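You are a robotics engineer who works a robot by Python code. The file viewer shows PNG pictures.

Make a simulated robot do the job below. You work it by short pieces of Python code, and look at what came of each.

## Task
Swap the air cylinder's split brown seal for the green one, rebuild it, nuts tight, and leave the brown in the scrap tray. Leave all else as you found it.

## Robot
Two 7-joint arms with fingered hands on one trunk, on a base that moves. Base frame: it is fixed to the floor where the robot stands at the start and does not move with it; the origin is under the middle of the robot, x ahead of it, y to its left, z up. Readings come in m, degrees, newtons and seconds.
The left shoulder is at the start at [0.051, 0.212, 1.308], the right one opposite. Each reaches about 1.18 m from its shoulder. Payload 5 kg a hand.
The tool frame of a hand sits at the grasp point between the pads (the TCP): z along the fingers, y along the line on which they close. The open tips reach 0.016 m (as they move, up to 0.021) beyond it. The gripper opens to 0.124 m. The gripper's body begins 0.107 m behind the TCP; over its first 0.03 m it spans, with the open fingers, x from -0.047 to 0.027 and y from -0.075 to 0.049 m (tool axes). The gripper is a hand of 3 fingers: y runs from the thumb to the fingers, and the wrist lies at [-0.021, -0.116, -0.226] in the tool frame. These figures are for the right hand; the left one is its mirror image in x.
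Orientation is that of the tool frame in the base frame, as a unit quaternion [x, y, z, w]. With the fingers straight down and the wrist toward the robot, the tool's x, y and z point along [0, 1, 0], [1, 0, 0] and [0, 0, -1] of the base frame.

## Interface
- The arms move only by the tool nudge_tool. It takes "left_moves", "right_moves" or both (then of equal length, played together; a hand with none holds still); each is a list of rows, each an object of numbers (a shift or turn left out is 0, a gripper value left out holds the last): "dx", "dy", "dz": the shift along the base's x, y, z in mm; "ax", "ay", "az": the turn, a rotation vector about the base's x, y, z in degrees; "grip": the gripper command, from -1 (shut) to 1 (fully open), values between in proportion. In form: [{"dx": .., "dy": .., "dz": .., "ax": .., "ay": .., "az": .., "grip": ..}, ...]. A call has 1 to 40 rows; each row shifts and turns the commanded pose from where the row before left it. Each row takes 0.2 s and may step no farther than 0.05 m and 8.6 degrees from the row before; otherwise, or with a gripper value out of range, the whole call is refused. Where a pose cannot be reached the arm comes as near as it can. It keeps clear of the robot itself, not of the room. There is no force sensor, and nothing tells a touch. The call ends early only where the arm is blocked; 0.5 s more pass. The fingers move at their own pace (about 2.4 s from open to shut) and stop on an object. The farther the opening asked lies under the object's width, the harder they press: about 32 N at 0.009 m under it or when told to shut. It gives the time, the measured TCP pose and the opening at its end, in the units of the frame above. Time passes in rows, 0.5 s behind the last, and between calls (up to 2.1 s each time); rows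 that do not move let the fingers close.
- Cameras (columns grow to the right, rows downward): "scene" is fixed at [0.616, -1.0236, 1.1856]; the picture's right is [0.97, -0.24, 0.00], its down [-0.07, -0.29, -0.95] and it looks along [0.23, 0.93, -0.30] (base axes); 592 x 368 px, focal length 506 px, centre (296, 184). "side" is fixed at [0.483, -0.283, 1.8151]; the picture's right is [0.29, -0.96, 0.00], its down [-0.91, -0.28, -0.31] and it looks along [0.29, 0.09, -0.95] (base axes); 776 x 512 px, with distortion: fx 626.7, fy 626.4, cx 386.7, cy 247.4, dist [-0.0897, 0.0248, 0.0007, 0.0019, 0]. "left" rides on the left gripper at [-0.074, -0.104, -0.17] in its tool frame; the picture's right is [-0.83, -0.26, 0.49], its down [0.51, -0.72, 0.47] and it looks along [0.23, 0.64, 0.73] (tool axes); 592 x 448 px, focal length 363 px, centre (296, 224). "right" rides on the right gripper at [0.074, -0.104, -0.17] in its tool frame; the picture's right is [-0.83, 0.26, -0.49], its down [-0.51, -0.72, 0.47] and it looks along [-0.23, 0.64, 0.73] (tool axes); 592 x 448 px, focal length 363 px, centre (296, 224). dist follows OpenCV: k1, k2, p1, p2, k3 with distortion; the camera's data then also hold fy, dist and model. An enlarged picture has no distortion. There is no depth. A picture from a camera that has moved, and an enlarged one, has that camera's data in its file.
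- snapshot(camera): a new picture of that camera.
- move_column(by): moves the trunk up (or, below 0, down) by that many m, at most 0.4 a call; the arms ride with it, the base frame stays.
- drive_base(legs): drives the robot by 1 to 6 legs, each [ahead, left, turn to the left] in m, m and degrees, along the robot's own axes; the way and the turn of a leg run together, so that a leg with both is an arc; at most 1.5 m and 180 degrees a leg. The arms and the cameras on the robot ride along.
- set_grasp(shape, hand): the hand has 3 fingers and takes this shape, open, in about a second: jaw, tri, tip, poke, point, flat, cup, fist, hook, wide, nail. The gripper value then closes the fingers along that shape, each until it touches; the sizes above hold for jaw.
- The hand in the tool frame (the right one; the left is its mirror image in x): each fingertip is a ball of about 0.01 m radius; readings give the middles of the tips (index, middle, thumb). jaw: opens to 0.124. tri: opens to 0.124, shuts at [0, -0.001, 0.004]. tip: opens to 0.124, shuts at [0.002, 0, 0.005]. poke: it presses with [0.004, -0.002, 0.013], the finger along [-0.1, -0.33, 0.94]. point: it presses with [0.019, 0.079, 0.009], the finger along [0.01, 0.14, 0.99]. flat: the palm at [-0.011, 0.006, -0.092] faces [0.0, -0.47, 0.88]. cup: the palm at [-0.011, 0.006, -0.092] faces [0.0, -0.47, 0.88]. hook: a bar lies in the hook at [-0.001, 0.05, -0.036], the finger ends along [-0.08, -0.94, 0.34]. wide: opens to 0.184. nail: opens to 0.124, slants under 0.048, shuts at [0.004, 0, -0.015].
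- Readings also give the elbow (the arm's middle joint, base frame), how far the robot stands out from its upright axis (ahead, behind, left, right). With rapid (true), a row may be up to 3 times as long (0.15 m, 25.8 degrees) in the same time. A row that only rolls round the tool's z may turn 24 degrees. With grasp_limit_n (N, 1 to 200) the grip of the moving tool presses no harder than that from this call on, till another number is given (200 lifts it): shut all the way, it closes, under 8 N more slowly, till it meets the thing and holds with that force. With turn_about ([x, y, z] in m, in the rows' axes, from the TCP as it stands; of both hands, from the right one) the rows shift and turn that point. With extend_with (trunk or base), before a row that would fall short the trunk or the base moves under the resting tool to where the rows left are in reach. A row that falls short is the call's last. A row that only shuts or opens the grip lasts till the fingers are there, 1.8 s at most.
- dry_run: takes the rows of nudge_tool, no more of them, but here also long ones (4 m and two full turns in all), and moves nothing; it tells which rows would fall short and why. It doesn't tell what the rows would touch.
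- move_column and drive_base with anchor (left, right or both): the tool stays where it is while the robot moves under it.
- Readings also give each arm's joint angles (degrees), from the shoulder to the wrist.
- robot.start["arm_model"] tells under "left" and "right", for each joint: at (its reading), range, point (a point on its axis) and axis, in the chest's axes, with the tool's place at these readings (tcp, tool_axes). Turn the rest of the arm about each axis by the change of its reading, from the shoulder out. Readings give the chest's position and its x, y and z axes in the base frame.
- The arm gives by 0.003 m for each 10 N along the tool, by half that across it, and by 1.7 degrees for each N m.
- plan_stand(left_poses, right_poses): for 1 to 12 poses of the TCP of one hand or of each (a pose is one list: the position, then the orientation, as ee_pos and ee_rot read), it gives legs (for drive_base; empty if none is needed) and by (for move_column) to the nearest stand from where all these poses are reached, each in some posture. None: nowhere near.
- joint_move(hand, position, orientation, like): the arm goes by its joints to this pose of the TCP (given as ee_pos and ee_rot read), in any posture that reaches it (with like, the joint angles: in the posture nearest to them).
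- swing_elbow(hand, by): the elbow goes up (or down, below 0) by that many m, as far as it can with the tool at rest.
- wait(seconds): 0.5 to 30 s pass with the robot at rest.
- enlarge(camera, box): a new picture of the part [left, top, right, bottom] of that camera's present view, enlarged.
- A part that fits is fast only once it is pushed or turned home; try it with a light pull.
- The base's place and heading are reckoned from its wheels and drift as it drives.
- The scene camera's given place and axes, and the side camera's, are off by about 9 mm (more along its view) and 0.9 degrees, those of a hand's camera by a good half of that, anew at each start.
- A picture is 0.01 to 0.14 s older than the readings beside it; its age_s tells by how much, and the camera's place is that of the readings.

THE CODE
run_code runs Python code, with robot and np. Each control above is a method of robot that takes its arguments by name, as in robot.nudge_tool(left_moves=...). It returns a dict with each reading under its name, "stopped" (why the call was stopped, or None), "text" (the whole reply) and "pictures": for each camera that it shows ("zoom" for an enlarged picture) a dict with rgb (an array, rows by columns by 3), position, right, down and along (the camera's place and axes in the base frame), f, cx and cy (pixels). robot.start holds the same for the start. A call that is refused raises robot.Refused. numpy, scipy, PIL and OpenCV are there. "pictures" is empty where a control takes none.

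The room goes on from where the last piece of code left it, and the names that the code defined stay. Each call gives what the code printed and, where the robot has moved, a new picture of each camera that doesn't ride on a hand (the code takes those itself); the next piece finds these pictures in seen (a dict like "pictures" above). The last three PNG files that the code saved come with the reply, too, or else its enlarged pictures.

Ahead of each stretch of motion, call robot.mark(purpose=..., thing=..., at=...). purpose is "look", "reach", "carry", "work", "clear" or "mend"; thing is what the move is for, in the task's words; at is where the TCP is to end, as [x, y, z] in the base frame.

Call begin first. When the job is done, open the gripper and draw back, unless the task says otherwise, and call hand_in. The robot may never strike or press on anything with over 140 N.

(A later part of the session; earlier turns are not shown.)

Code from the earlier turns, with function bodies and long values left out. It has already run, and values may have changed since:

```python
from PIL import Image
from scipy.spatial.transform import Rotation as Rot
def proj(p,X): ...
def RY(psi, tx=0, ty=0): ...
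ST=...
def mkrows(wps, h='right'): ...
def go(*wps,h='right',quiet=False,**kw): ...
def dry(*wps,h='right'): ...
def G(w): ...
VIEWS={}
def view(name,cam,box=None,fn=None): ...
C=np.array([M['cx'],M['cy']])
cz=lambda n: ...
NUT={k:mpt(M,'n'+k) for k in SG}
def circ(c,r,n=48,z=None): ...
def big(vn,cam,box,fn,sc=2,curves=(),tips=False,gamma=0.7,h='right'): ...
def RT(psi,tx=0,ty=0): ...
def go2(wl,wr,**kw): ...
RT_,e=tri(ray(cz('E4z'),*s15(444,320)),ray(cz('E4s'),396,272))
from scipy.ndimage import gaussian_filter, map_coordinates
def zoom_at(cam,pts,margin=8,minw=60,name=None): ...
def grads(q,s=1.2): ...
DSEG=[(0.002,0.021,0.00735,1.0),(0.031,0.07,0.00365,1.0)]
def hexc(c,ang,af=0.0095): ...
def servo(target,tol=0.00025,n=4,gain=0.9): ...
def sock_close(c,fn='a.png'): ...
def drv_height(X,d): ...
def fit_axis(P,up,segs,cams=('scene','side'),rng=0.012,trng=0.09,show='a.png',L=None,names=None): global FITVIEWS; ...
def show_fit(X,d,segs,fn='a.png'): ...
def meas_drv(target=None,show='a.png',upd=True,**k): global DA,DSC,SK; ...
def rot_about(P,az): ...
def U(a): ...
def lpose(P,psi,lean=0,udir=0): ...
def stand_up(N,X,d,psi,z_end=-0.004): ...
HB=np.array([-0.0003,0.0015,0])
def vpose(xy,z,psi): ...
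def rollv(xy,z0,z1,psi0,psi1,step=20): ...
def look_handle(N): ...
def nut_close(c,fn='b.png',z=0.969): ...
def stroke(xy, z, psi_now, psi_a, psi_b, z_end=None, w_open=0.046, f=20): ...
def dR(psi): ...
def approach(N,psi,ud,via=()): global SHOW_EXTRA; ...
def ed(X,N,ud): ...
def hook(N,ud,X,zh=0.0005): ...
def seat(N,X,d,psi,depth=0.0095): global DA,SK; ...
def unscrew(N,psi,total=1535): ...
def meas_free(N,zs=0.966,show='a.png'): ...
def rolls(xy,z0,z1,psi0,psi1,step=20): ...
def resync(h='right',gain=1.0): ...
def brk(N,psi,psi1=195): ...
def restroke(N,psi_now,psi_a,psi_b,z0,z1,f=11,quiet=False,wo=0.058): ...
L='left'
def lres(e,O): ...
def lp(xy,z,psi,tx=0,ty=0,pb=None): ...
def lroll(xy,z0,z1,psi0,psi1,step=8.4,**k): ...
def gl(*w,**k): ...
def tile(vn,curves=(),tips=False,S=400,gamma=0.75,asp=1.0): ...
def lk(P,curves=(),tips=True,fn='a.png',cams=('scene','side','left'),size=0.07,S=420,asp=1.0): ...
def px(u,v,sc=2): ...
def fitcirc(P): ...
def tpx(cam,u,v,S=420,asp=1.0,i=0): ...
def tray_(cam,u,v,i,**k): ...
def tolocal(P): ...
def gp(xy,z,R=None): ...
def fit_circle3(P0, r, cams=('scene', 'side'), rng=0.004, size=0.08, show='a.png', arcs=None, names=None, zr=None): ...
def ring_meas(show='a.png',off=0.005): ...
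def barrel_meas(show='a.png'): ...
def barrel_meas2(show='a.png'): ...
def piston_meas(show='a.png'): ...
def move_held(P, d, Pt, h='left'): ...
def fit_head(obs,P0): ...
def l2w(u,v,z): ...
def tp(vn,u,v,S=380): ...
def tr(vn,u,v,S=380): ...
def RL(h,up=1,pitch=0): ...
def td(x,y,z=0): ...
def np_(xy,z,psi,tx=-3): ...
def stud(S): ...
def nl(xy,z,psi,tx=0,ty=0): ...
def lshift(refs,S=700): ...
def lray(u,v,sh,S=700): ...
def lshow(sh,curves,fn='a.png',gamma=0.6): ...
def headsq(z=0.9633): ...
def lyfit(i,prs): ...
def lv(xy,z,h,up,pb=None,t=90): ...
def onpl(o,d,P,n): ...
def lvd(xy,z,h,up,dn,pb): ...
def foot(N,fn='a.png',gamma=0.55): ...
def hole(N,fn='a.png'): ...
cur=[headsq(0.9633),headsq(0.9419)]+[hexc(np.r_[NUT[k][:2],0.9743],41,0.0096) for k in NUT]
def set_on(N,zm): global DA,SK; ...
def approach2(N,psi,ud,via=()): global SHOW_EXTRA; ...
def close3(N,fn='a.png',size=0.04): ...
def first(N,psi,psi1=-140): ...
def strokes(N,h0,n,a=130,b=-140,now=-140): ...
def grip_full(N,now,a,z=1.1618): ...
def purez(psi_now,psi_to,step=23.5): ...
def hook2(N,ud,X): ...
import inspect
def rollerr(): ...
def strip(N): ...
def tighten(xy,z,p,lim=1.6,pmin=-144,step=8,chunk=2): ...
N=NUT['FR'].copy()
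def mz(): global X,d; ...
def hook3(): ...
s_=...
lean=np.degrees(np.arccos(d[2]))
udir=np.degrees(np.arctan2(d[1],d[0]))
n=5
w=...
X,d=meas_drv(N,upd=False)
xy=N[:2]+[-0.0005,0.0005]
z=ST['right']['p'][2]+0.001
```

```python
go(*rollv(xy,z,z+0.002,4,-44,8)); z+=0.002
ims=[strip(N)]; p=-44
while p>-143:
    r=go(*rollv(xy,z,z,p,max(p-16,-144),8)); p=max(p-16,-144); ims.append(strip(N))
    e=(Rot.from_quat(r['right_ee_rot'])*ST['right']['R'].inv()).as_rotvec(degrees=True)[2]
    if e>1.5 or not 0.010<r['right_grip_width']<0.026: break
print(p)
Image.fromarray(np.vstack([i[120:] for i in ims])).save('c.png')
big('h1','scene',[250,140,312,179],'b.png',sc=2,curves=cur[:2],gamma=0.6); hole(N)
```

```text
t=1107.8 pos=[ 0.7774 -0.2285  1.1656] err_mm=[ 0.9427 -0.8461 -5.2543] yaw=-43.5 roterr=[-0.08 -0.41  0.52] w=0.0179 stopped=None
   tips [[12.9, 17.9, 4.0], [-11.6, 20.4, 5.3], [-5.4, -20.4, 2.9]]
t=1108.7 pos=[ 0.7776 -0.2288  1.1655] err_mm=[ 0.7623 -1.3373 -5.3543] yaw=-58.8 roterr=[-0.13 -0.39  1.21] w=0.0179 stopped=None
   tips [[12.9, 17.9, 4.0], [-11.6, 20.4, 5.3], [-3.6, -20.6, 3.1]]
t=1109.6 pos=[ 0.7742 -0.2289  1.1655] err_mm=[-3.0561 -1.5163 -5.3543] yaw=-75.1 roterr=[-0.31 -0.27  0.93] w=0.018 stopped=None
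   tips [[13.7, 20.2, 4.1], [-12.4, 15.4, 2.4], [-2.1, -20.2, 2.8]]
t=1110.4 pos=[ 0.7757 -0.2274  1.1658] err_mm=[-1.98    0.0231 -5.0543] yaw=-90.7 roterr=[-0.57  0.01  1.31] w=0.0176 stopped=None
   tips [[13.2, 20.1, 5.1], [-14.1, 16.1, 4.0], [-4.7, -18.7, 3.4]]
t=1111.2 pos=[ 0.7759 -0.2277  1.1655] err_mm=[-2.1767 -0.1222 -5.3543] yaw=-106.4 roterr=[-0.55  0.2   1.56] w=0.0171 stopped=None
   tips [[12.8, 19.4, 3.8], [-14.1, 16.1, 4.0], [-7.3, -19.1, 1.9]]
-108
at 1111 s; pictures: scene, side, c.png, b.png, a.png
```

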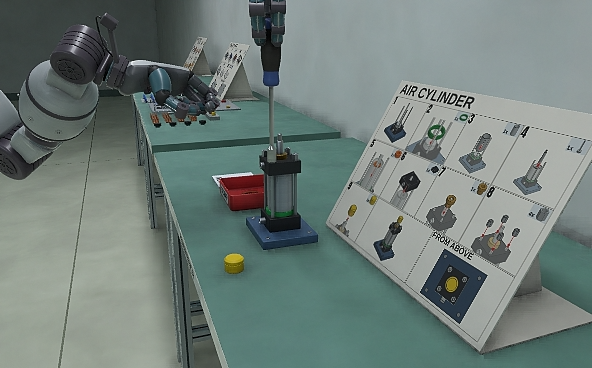

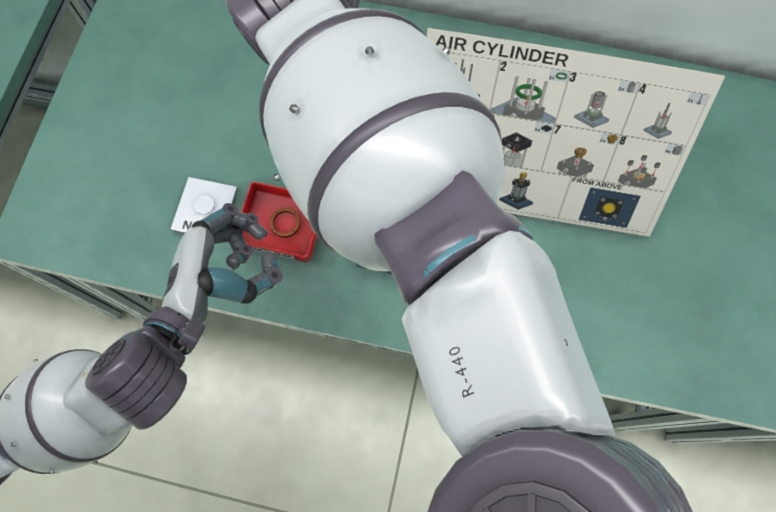

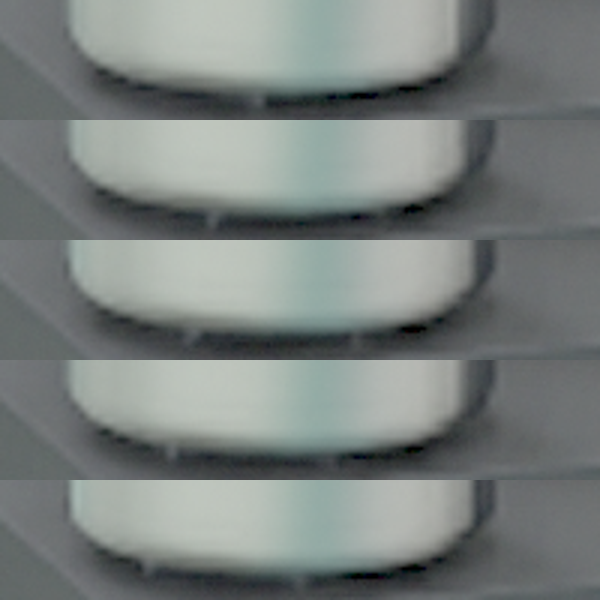

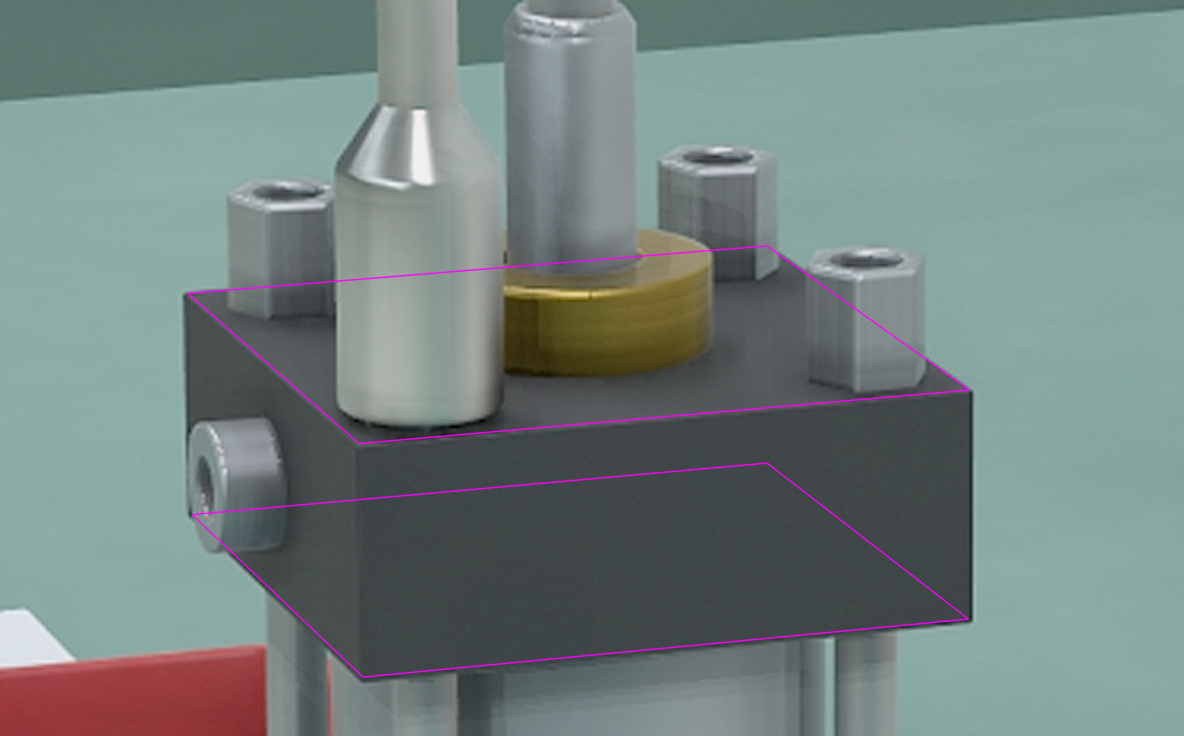

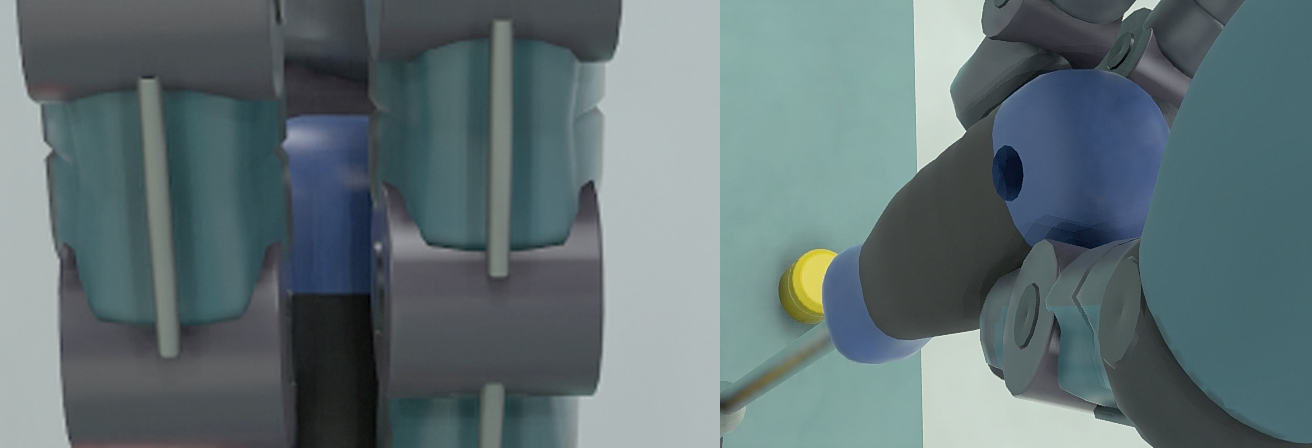

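```python
g_=lambda k:(255*(VIEWS[k]['rgb']/255.)**0.7).astype('uint8')
Image.fromarray(np.vstack([np.hstack([g_('D1'),g_('D1z'),g_('D1y')]),np.hstack([g_('D2'),g_('D2z'),g_('D3z')]),np.hstack([g_('D4'),g_('D5'),g_('D6')])])).save('a.png')
```

```text
at 1111 s; pictures: a.png
```

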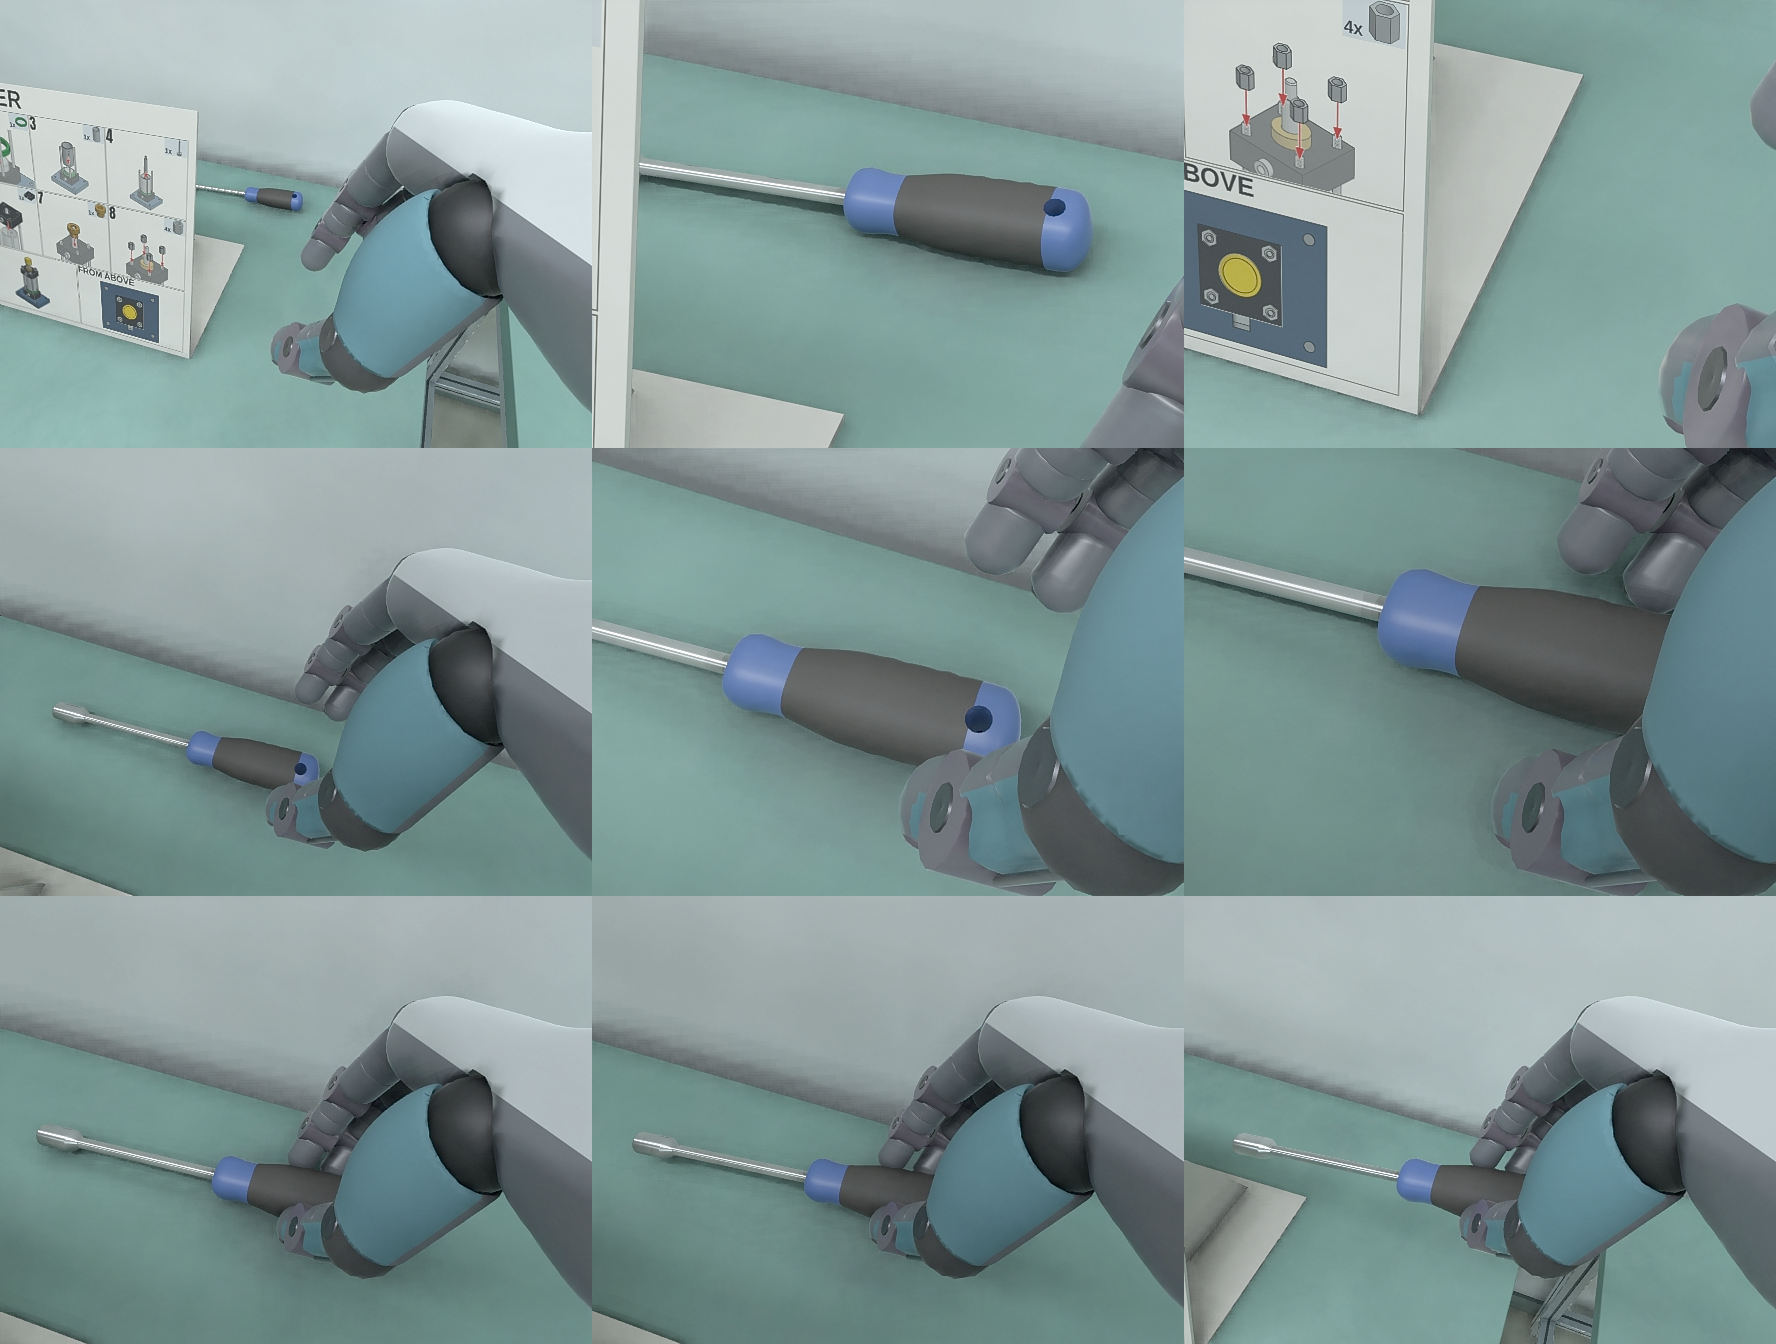

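```python
NFR=N.copy(); xy=NFR[:2]+[-0.0005,0.0005]
st0=dict(ST['right'])
resync(gain=0.9)
print(ST['right']['p'])
def sidep(ty,psi_,z):
    R=RT(psi_,0,ty); fr=min(1,abs(ty)/62); hb=RY(psi_).apply(HB)
    return dict(p=np.r_[xy,z]-hb-0.0055*fr*U(psi_-90),R=R)
W=[dict(g=G(0.064)),*rolls(xy,1.1655,1.1655,-108,80,23.5)]
for i in range(8):
    f_=(i+1)/8; W.append(dict(**sidep(-62*f_,80+22*f_,1.1655+(1.144-1.1655)*f_),w=8.55))
dry(*W); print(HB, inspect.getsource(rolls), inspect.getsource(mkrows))
```

```text
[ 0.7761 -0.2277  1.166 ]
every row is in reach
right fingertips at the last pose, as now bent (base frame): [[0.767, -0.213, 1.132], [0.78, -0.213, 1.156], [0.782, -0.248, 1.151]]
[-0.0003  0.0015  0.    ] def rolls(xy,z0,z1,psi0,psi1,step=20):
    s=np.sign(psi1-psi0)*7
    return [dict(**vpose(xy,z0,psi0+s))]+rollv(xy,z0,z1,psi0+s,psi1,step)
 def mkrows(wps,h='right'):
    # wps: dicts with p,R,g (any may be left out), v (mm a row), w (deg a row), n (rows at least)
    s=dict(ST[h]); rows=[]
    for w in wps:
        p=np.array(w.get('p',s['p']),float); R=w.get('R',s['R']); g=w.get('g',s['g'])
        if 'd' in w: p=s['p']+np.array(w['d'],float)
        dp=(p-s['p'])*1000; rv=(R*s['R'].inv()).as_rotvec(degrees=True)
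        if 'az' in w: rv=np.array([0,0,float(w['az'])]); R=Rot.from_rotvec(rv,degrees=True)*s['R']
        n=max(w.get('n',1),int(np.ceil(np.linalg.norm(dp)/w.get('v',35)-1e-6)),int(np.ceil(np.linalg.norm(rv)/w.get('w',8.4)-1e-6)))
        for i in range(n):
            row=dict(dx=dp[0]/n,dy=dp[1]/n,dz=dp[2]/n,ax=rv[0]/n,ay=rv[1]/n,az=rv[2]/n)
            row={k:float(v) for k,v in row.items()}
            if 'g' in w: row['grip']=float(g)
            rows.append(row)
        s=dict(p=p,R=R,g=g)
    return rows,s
at 1111 s; pictures: scene, side
```

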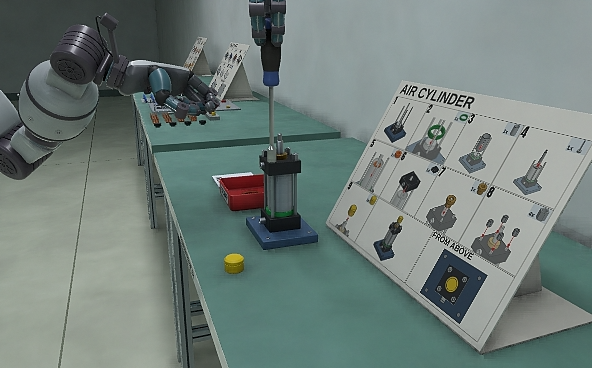

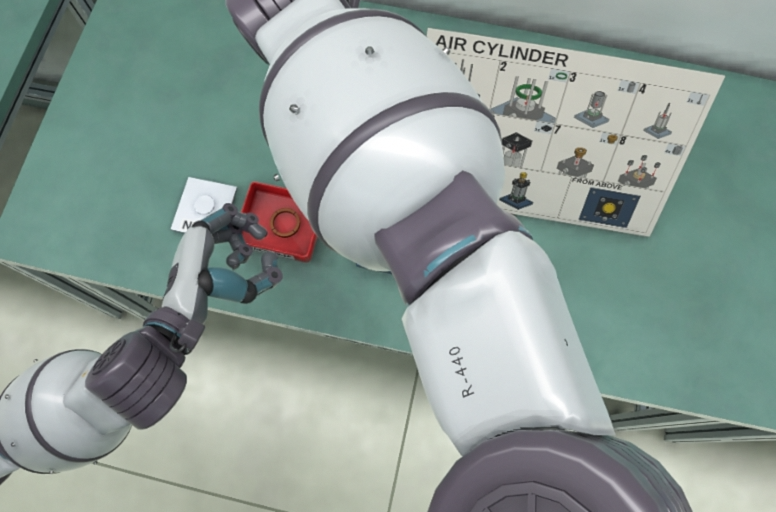

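```python
robot.mark(purpose='reach',thing='nut driver',at=[float(v) for v in W[-1]['p']])
go(*W,dict(n=1),grasp_limit_n=30)
vn=zoom_at('scene',[[NFR[0],NFR[1],1.21],[NFR[0],NFR[1],1.09]],minw=110,name='ho'); a=np.asarray(Image.fromarray((255*(VIEWS['ho']['rgb']/255.)**0.7).astype('uint8')).resize((720,448)))
view('hh','right',[180,150,400,400]); b=(255*(VIEWS['hh']['rgb']/255.)**0.7).astype('uint8')
Image.fromarray(np.hstack([a,b])).save('a.png')
```

```text
t=1117.8 pos=[ 0.7728 -0.23    1.1448] err_mm=[0.8335 1.5848 0.8   ] yaw=102.0 roterr=[-0.09 -0.12 -0.01] w=0.0637 stopped=None
   tips [[11.5, 40.9, 4.8], [-12.9, 42.0, 2.8], [0.3, -42.8, 3.5]]
at 1118 s; pictures: scene, side, a.png
```

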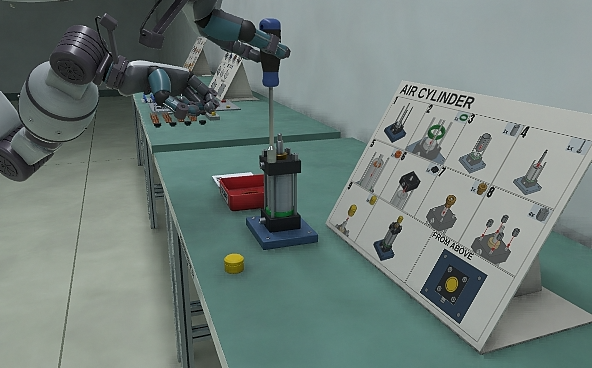

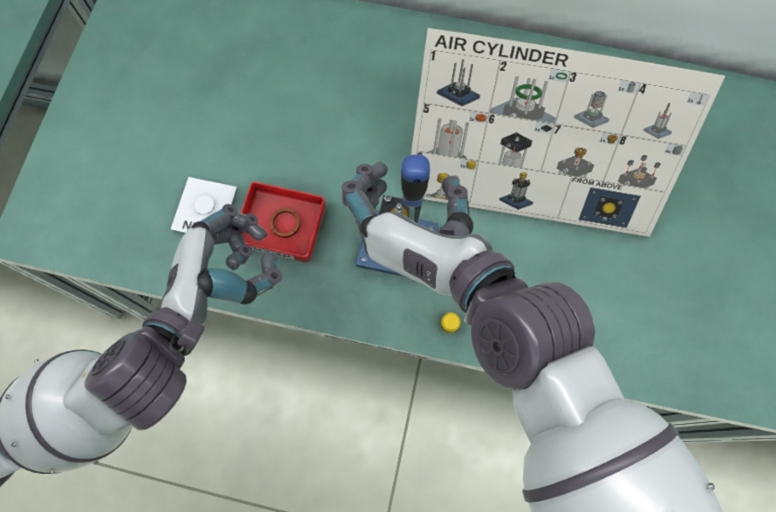

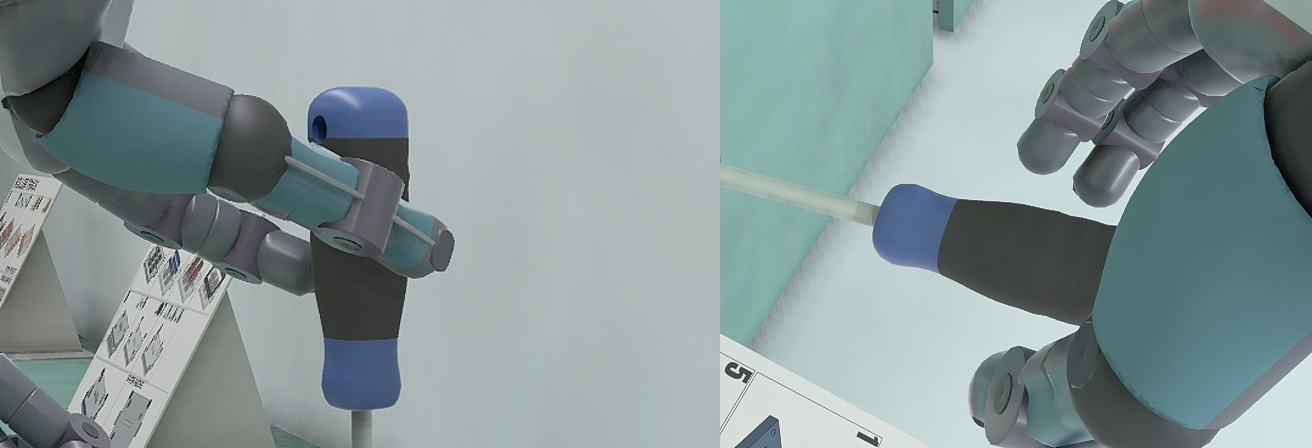

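```python
go(dict(**sidep(-62,106,1.144),g=G(0.045)),dict(g=-1),dict(n=1),grasp_limit_n=28)
robot.mark(purpose='carry',thing='nut driver',at=[0.72,-0.66,1.25])
cmd=ST['right']; SK=cmd['R'].inv().apply(np.r_[NFR[:2],0.9633]-cmd['p']); DA=cmd['R'].inv().apply([0,0,-1.]); print(SK*1000,DA)
go(dict(d=[0,0,0.008]),dict(d=[0,0,0.016]))
X,d=meas_drv(NFR)
```

```text
t=1120.3 pos=[ 0.7722 -0.232   1.145 ] err_mm=[ 0.034  -0.0477  1.    ] yaw=106.2 roterr=[-0.05 -0.15  0.19] w=0.0263 stopped=None
   tips [[11.6, 19.4, 5.1], [-12.6, 21.4, 3.4], [-0.1, -25.2, 2.7]]
[156.6648   0.8816  90.2573] [0.8829 0.     0.4695]
t=1121.1 pos=[ 0.7735 -0.2306  1.1677] err_mm=[ 1.334   1.3523 -0.3   ] yaw=106.1 roterr=[-0.15 -0.17  0.13] w=0.0262 stopped=None
   tips [[11.6, 19.4, 5.1], [-12.6, 21.4, 3.4], [-0.1, -25.2, 2.7]]
socket [ 0.7768 -0.2367  0.9886] lean [-0.14 -0.13] score [5.91, 1.2] off mm [-1.06 -7.28 14.32]
at 1121 s; pictures: scene, side, a.png
```

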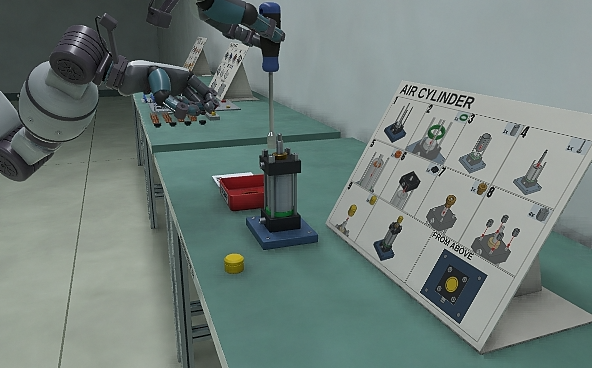

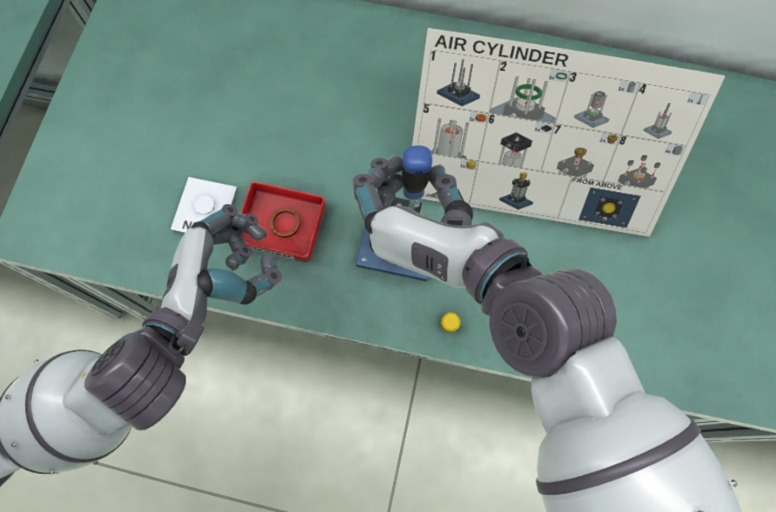

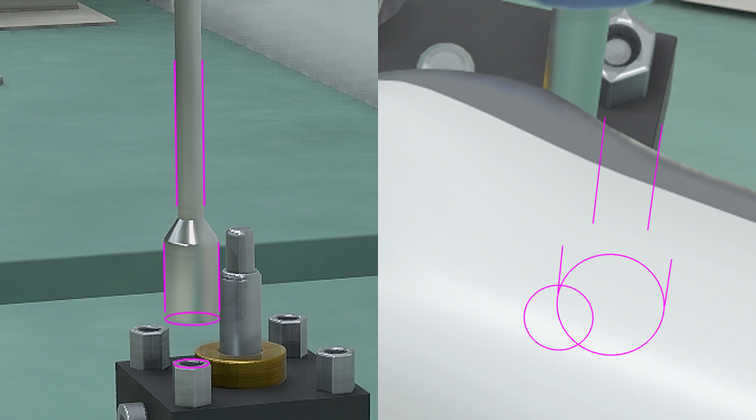

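```python
big('h1','scene',[250,140,312,179],'a.png',sc=2,curves=[circ(NUT[k],0.0048) for k in NUT],gamma=0.6)
big('h2s','scene',[235,165,330,255],'b.png',sc=2,curves=[],gamma=0.6)
```

```text
at 1121 s; pictures: a.png, b.png
```

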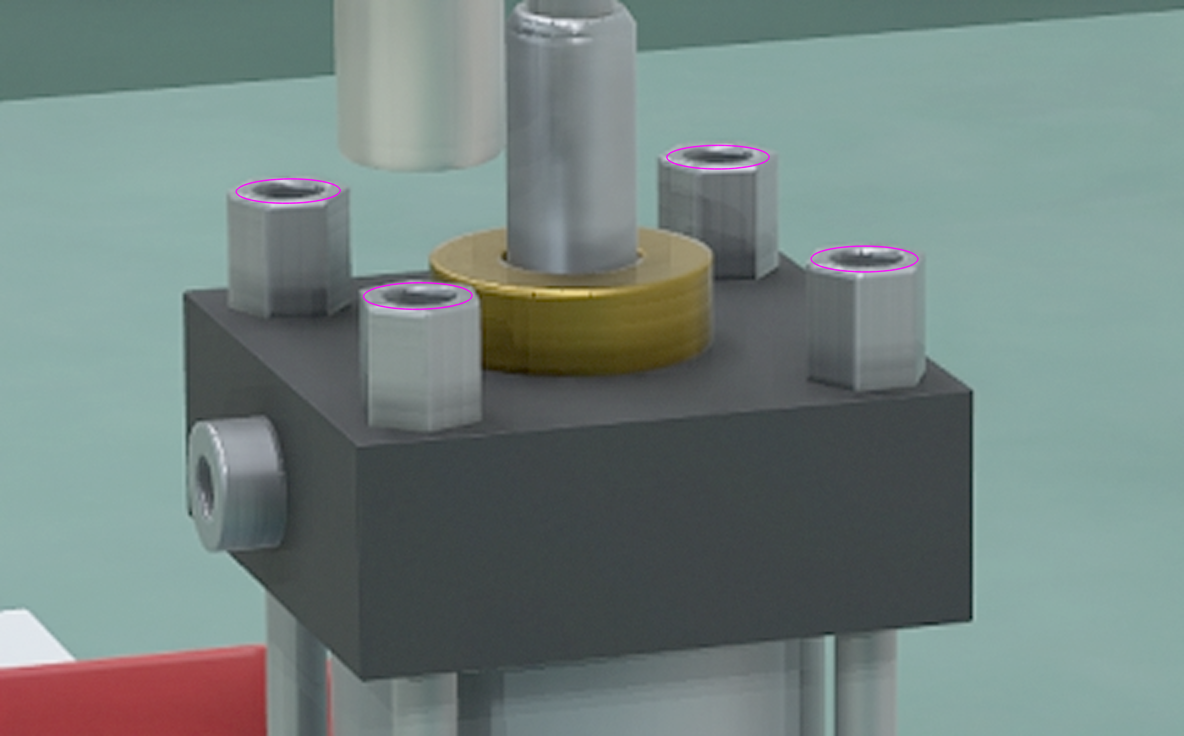

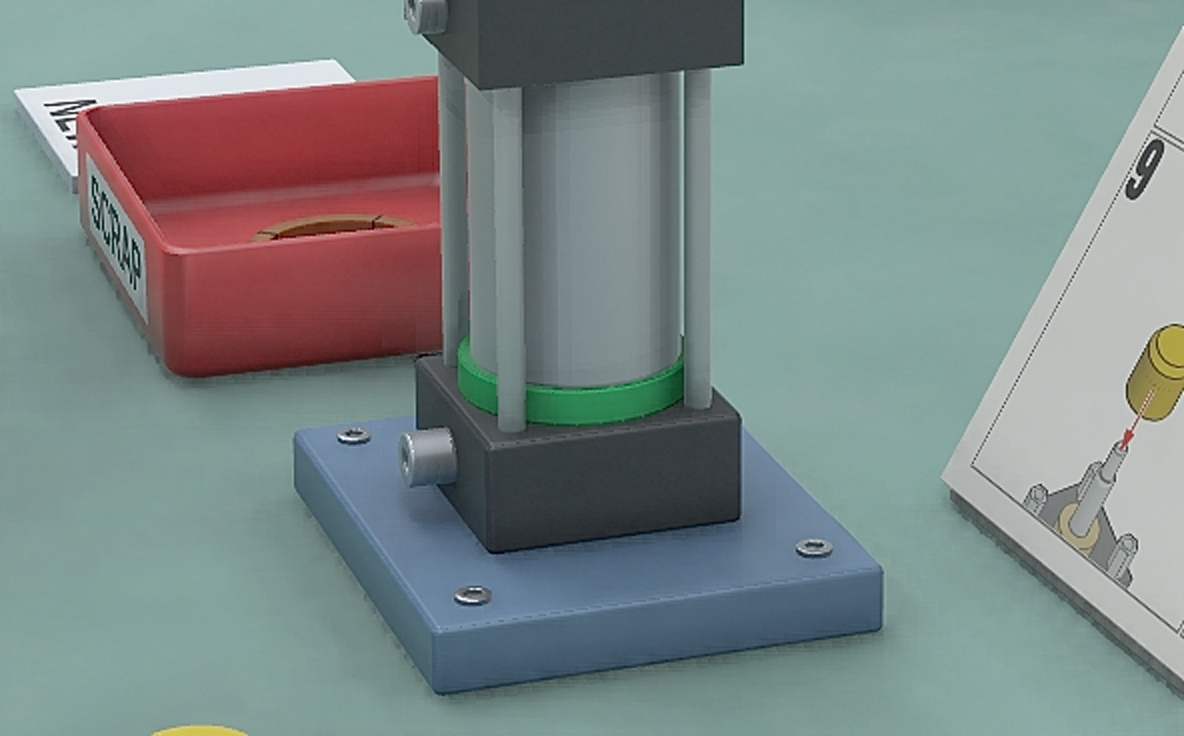

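```python
KN,sc_=fit_circle3([0.698,-0.327,0.8435],[0.0125],size=0.06,show='a.png',rng=0.004); print(KN,sc_)
lk(np.array([0.698,-0.327,0.833]),[circ(np.r_[KN[:2],KN[2]-0.0025],0.015),circ(np.r_[KN[:2],KN[2]-0.021],0.015)],tips=False,fn='b.png',cams=('scene','side'),size=0.06,S=500)
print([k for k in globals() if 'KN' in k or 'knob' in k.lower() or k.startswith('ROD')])
```

```text
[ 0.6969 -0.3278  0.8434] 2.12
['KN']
at 1121 s; pictures: a.png, b.png
```

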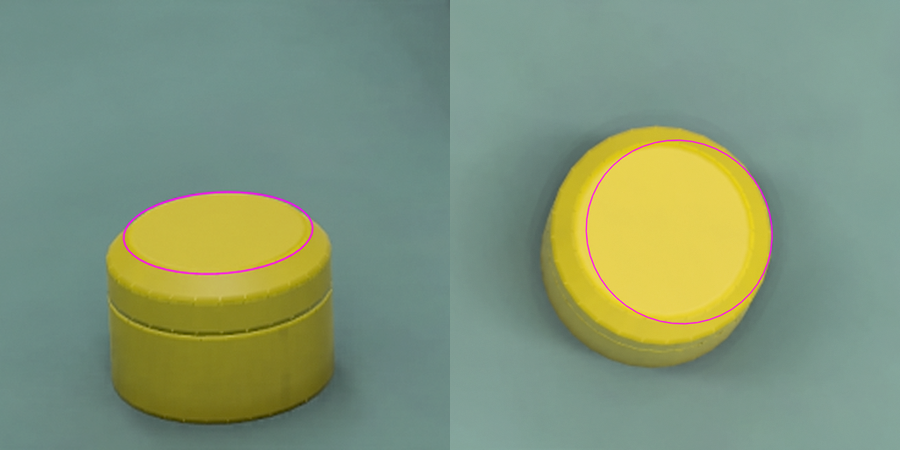

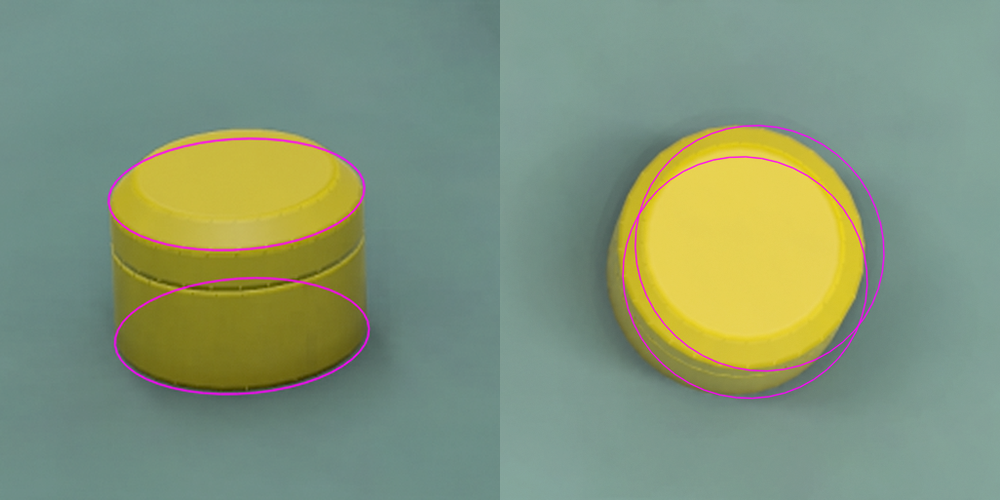

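```python
from scipy.spatial import ConvexHull
from scipy.ndimage import gaussian_filter
from scipy.optimize import minimize
KPROF=[(0.0,0.0144),(0.0005,0.0149),(0.0178,0.0149),(0.0208,0.0119)]
def knob_pts(B,t=(0,0),n=60):
    Q=Rot.from_rotvec([-t[1],t[0],0]); a=np.linspace(0,2*np.pi,n,endpoint=False)
    return [B+Q.apply(np.c_[r*np.cos(a),r*np.sin(a),np.full(n,h)]) for h,r in KPROF]
def knob_outline(q,B,t,m=160):
    P=np.vstack(knob_pts(B,t)); uv=proj(q,P); h=uv[ConvexHull(uv).vertices]; h=np.vstack([h,h[:1]])
    s=np.r_[0,np.cumsum(np.linalg.norm(np.diff(h,axis=0),axis=1))]; u=np.linspace(0,s[-1],m,endpoint=False)
    o=np.c_[np.interp(u,s,h[:,0]),np.interp(u,s,h[:,1])]; tt=np.roll(o,-1,0)-np.roll(o,1,0); tt/=np.linalg.norm(tt,axis=1)[:,None]
    nn=np.c_[tt[:,1],-tt[:,0]]; nn*=np.sign(np.sum(nn*(o-o.mean(0)),1))[:,None]; return o,nn
def fit_knob(B0,t0=(0,0),tilt=True,show='a.png',size=0.075,cams=('scene','side')):
    qs=[]
    for cam in cams:
        pos={'scene':np.array([0.616,-1.0236,1.1856]),'side':np.array([0.483,-0.283,1.815])}[cam]; f_={'scene':506,'side':627}[cam]; W_,H_={'scene':(592,368),'side':(776,512)}[cam]
        vn=zoom_at(cam,[B0+[0,0,0.006]],margin=1,minw=size*f_/np.linalg.norm(B0-pos)*W_/H_,name='k_'+cam); q=cz(vn)
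        im=VIEWS[vn]['rgb'].astype(float); Y=np.clip(((np.minimum(im[...,0],im[...,1])-im[...,2])/(im[...,:2].mean(2)+8)-0.1)/0.45,0,1)
        qs.append((q,Y,vn))
    x=np.r_[np.array(B0)*1000,np.degrees(t0)]
    for sg in (7,3,1.3):
        Ys=[gaussian_filter(Y,sg) for _,Y,_ in qs]
        def parts(x):
            out=[]
            for (q,_,_),Y in zip(qs,Ys):
                o,nn=knob_outline(q,x[:3]/1000,np.radians(x[3:]) if tilt else t0); a_=o-nn*sg; b_=o+nn*sg
                yi=map_coordinates(Y,[a_[:,1],a_[:,0]],order=1); yo=map_coordinates(Y,[b_[:,1],b_[:,0]],order=1)
                out.append(np.mean(yi-1.5*yo))
            return out
        cost=lambda x:-sum(parts(x))+2e-4*np.sum((x[3:]-np.degrees(t0))**2)
        x=minimize(cost,x,method='Nelder-Mead',options=dict(initial_simplex=np.vstack([x,x+np.eye(5)*sg*0.2]),xatol=0.01,fatol=1e-5,maxiter=700)).x
    B=x[:3]/1000; t=np.radians(x[3:]) if tilt else np.array(t0)
    if show: Image.fromarray(np.hstack([tile(vn,[np.vstack([c_,c_[:1]]) for c_ in knob_pts(B,t)[1:]]+KEXTRA,False,500) for _,_,vn in qs])).save(show)
    print('knob bottom',B.round(4),'tilt',np.degrees(t).round(1),'score',np.round(parts(x),2)); return B,t
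KEXTRA=[]
KB,kt=fit_knob(np.array([0.697,-0.326,0.8225]))
RD,sc_=fit_circle3([C[0],C[1],1.0063],[0.0033],size=0.03,show='b.png',rng=0.002); print(RD,sc_,C)
```

```text
knob bottom [ 0.6966 -0.3256  0.8216] tilt [ 1.  -0.7] score [0.34 0.45]
[ 0.7976 -0.2066  1.0053] 1.91 [ 0.7968 -0.2067]
at 1121 s; pictures: a.png, b.png
```

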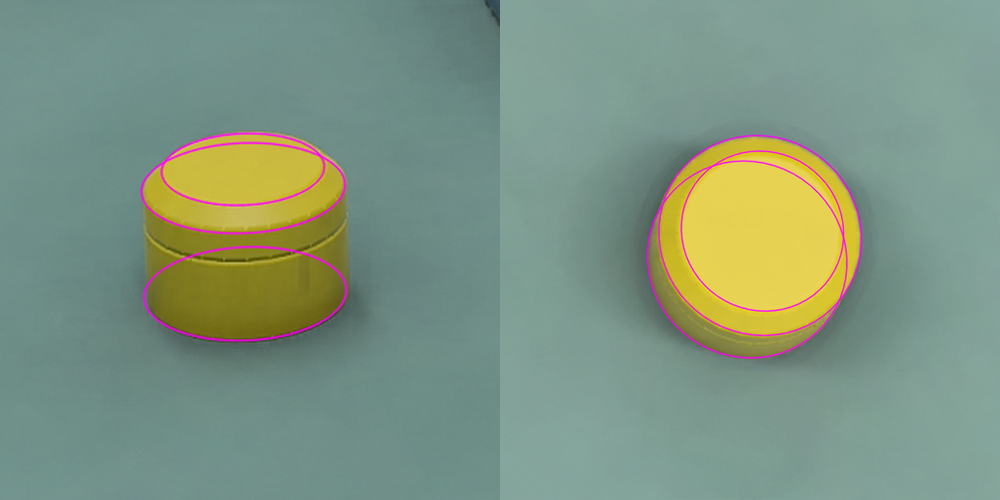

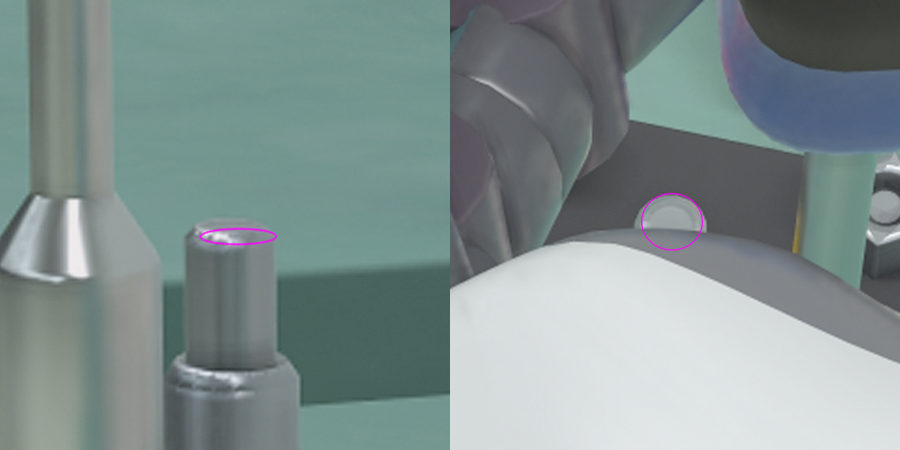

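```python
KPSI=-45; KH=np.array([0,0.0012,0.0])
def kp(xy,z,psi_=KPSI): R=RT(psi_); return dict(p=np.r_[xy[:2],z]-R.apply(KH),R=R)
KXY=np.array([0.6968,-0.3272])
from scipy.spatial.transform import Slerp
Ra=ST['right']['R']; Rb=RT(8,0,28); sl_=Slerp([0,1],Rot.concatenate([Ra,Rb]))
WR=[dict(p=[0.765,-0.275,1.19],R=sl_(0.06),n=2),dict(p=[0.735,-0.50,1.24],R=sl_(0.55)),dict(p=[0.72,-0.66,1.25],R=Rb)]
for w_ in WR: print(np.round(w_['p']+w_['R'].apply(SK),3))
dry(*WR)
Rl=ST[L]['R']; sl2=Slerp([0,1],Rot.concatenate([Rl,RT(KPSI)]))
WL=[dict(n=5),dict(p=[0.665,-0.17,1.015],R=sl2(0.4),g=G(0.056)),dict(p=[0.68,-0.30,0.97],R=sl2(0.85)),dict(**kp(KXY,0.91),v=25),dict(**kp(KXY,0.868),v=16)]
dry(*WL,kp(KXY,0.839),h=L)
```

```text
[ 0.755 -0.262  1.01 ]
[ 0.657 -0.381  1.128]
[ 0.696 -0.481  1.244]
every row is in reach
right fingertips at the last pose, as now bent (base frame): [[0.739, -0.643, 1.253], [0.744, -0.666, 1.242], [0.696, -0.661, 1.249]]
every row is in reach
left fingertips at the last pose, as now bent (base frame): [[0.707, -0.344, 0.851], [0.702, -0.315, 0.894], [0.679, -0.314, 0.853]]
at 1121 s; pictures: scene, side
```

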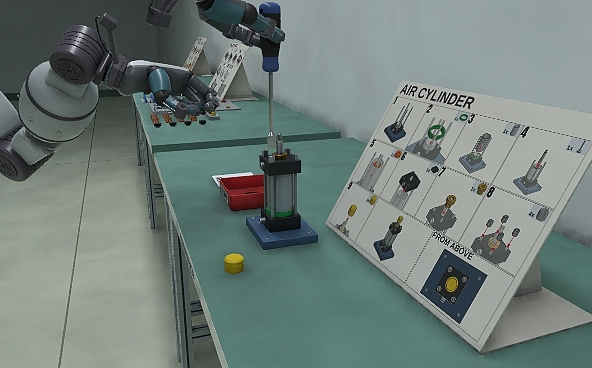

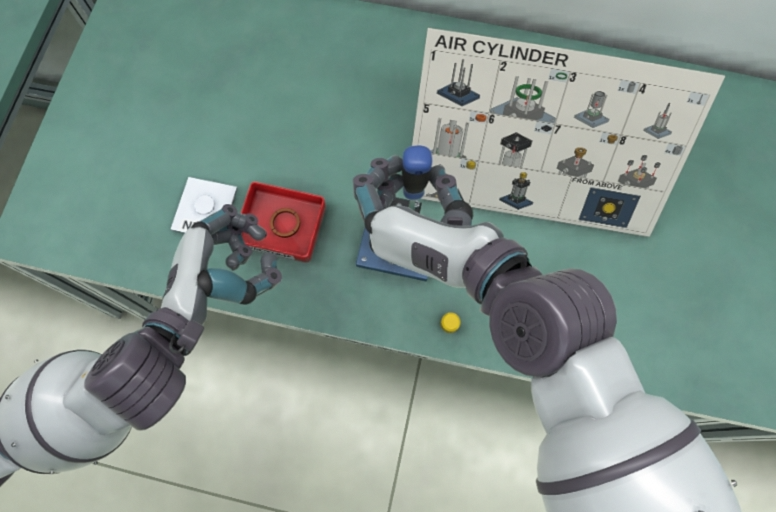

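```python
robot.mark(purpose='reach',thing='yellow knob',at=[0.696,-0.326,0.839])
r=robot.set_grasp(shape='tri',hand='left'); ST[L]['g']=1
WL[0]=dict(n=6,g=G(0.056))
r=go2(WL,WR)
lk(np.r_[KXY,0.85],[circ(np.r_[KXY,0.8405],0.015)],fn='a.png',size=0.11)
```

```text
t=1127.2 pos=[ 0.6954 -0.3277  0.8654] err_mm=[-0.5515 -1.3485 -2.6   ] yaw=-45.1 roterr=[ 0.42  0.18 -0.08] w=0.0564 stopped=None
   tips [[-12.2, 38.5, 5.3], [13.8, 37.7, 4.9], [0.0, -39.2, 2.6]]
t=1127.2 pos=[ 0.7209 -0.659   1.2506] err_mm=[0.9 1.  0.6] yaw=8.0 roterr=[ 0.08 -0.32  0.02] w=0.0257 stopped=None
   tips [[12.9, 20.0, 5.1], [-11.8, 22.3, 4.4], [-0.1, -25.2, 2.7]]
at 1127 s; pictures: scene, side, a.png
```

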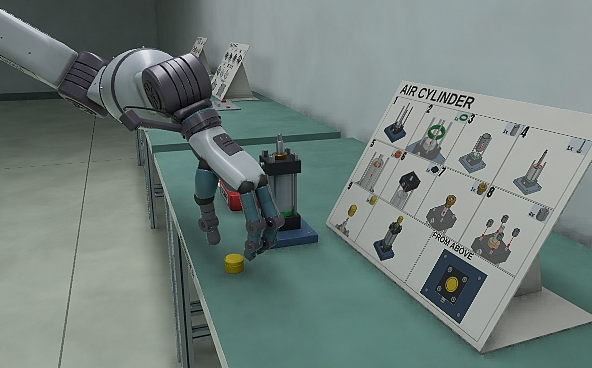

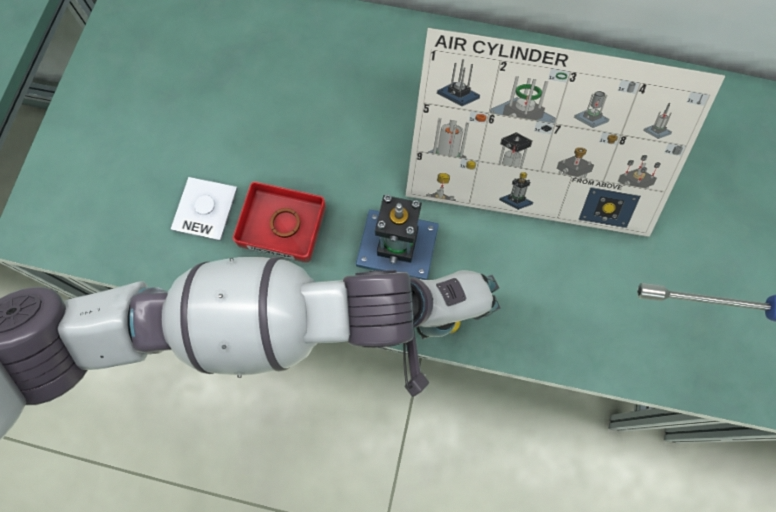

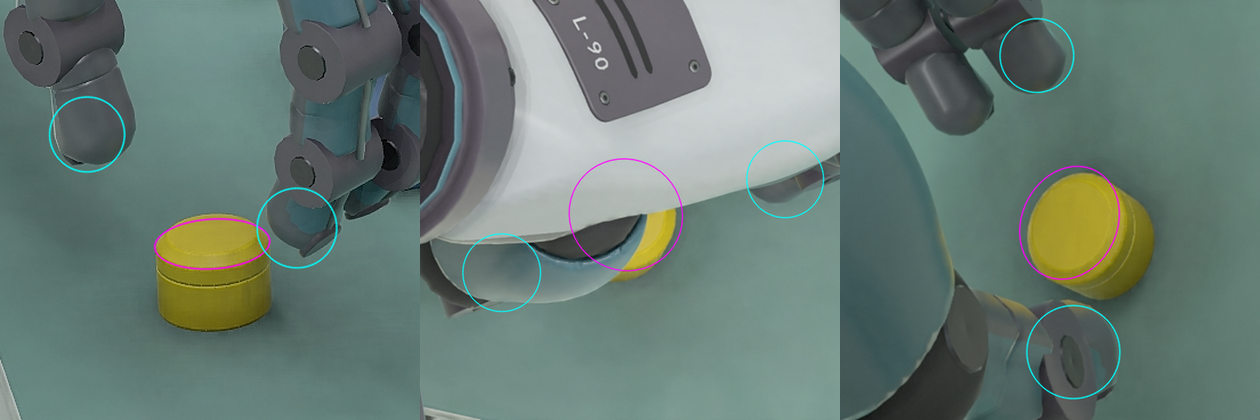

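```python
RSEG=[(0.0,0.0115,0.00395)]
print(DSEG)
P_,d_,s_=fit_axis(np.r_[C[:2]+[0.0004,0.0005],0.9745],np.array([0,0,1.0]),[(0.001,0.0175,0.00595),(0.0200,0.0305,0.00395)],show='b.png',rng=0.002,trng=0.01)
RT_=P_+d_*(1.0065-P_[2])/d_[2]; print(P_,d_,s_,RT_)
lk(np.r_[C[:2],1.0],[circ(RT_,0.0028),circ(RT_-[0,0,0.0013],0.00395),circ(RT_-[0,0,0.0145],0.00595)],tips=False,fn='a.png',cams=('scene','side'),size=0.03,S=500)
```

```text
[(0.002, 0.021, 0.00735, 1.0), (0.031, 0.07, 0.00365, 1.0)]
Traceback (most recent call last):
  File "code394", line 3, in <module>
    P_,d_,s_=fit_axis(np.r_[C[:2]+[0.0004,0.0005],0.9745],np.array([0,0,1.0]),[(0.001,0.0175,0.00595),(0.0200,0.0305,0.00395)],show='b.png',rng=0.002,trng=0.01)
             ~~~~~~~~^^^^^^^^^^^^^^^^^^^^^^^^^^^^^^^^^^^^^^^^^^^^^^^^^^^^^^^^^^^^^^^^^^^^^^^^^^^^^^^^^^^^^^^^^^^^^^^^^^^^^^^^^^^^^^^^^^^^^^^^^^^^^^^^^^^^^^^^^^^
  File "code75", line 11, in fit_axis
    m=np.sqrt(np.minimum(m,0.06)/0.02); rr=np.repeat([s[2] for s in segs],24); ww=np.repeat([s[3] for s in segs],24)/24
                                                                                             ~^^^
IndexError: tuple index out of range
at 1127 s; pictures: 1925_zoom.png
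```

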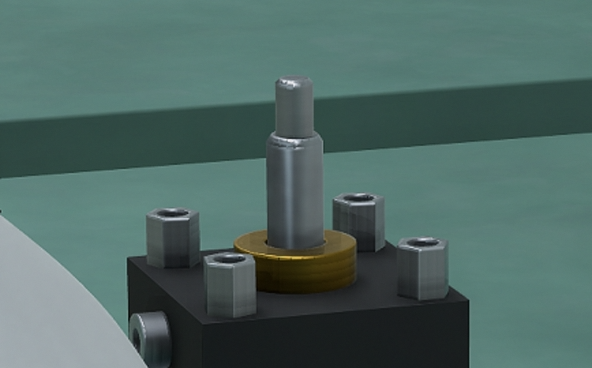

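```python
P_,d_,s_=fit_axis(np.r_[C[:2]+[0.0004,0.0005],0.9745],np.array([0,0,1.0]),[(0.001,0.0175,0.00595,1.0),(0.0200,0.0305,0.00395,1.0)],show=None,rng=0.002,trng=0.01)
RT_=P_+d_*(1.0065-P_[2])/d_[2]; print(P_,d_,s_,RT_)
lk(np.r_[C[:2],1.0],[circ(RT_,0.0028),circ(RT_-[0,0,0.0013],0.00395),circ(RT_-[0,0,0.0145],0.00595)],tips=False,fn='a.png',cams=('scene','side'),size=0.03,S=500)
```

```text
[ 0.7965 -0.2068  0.9745] [0.0119 0.0074 0.9999] [5.6, 6.05] [ 0.7969 -0.2066  1.0065]
at 1127 s; pictures: a.png
```

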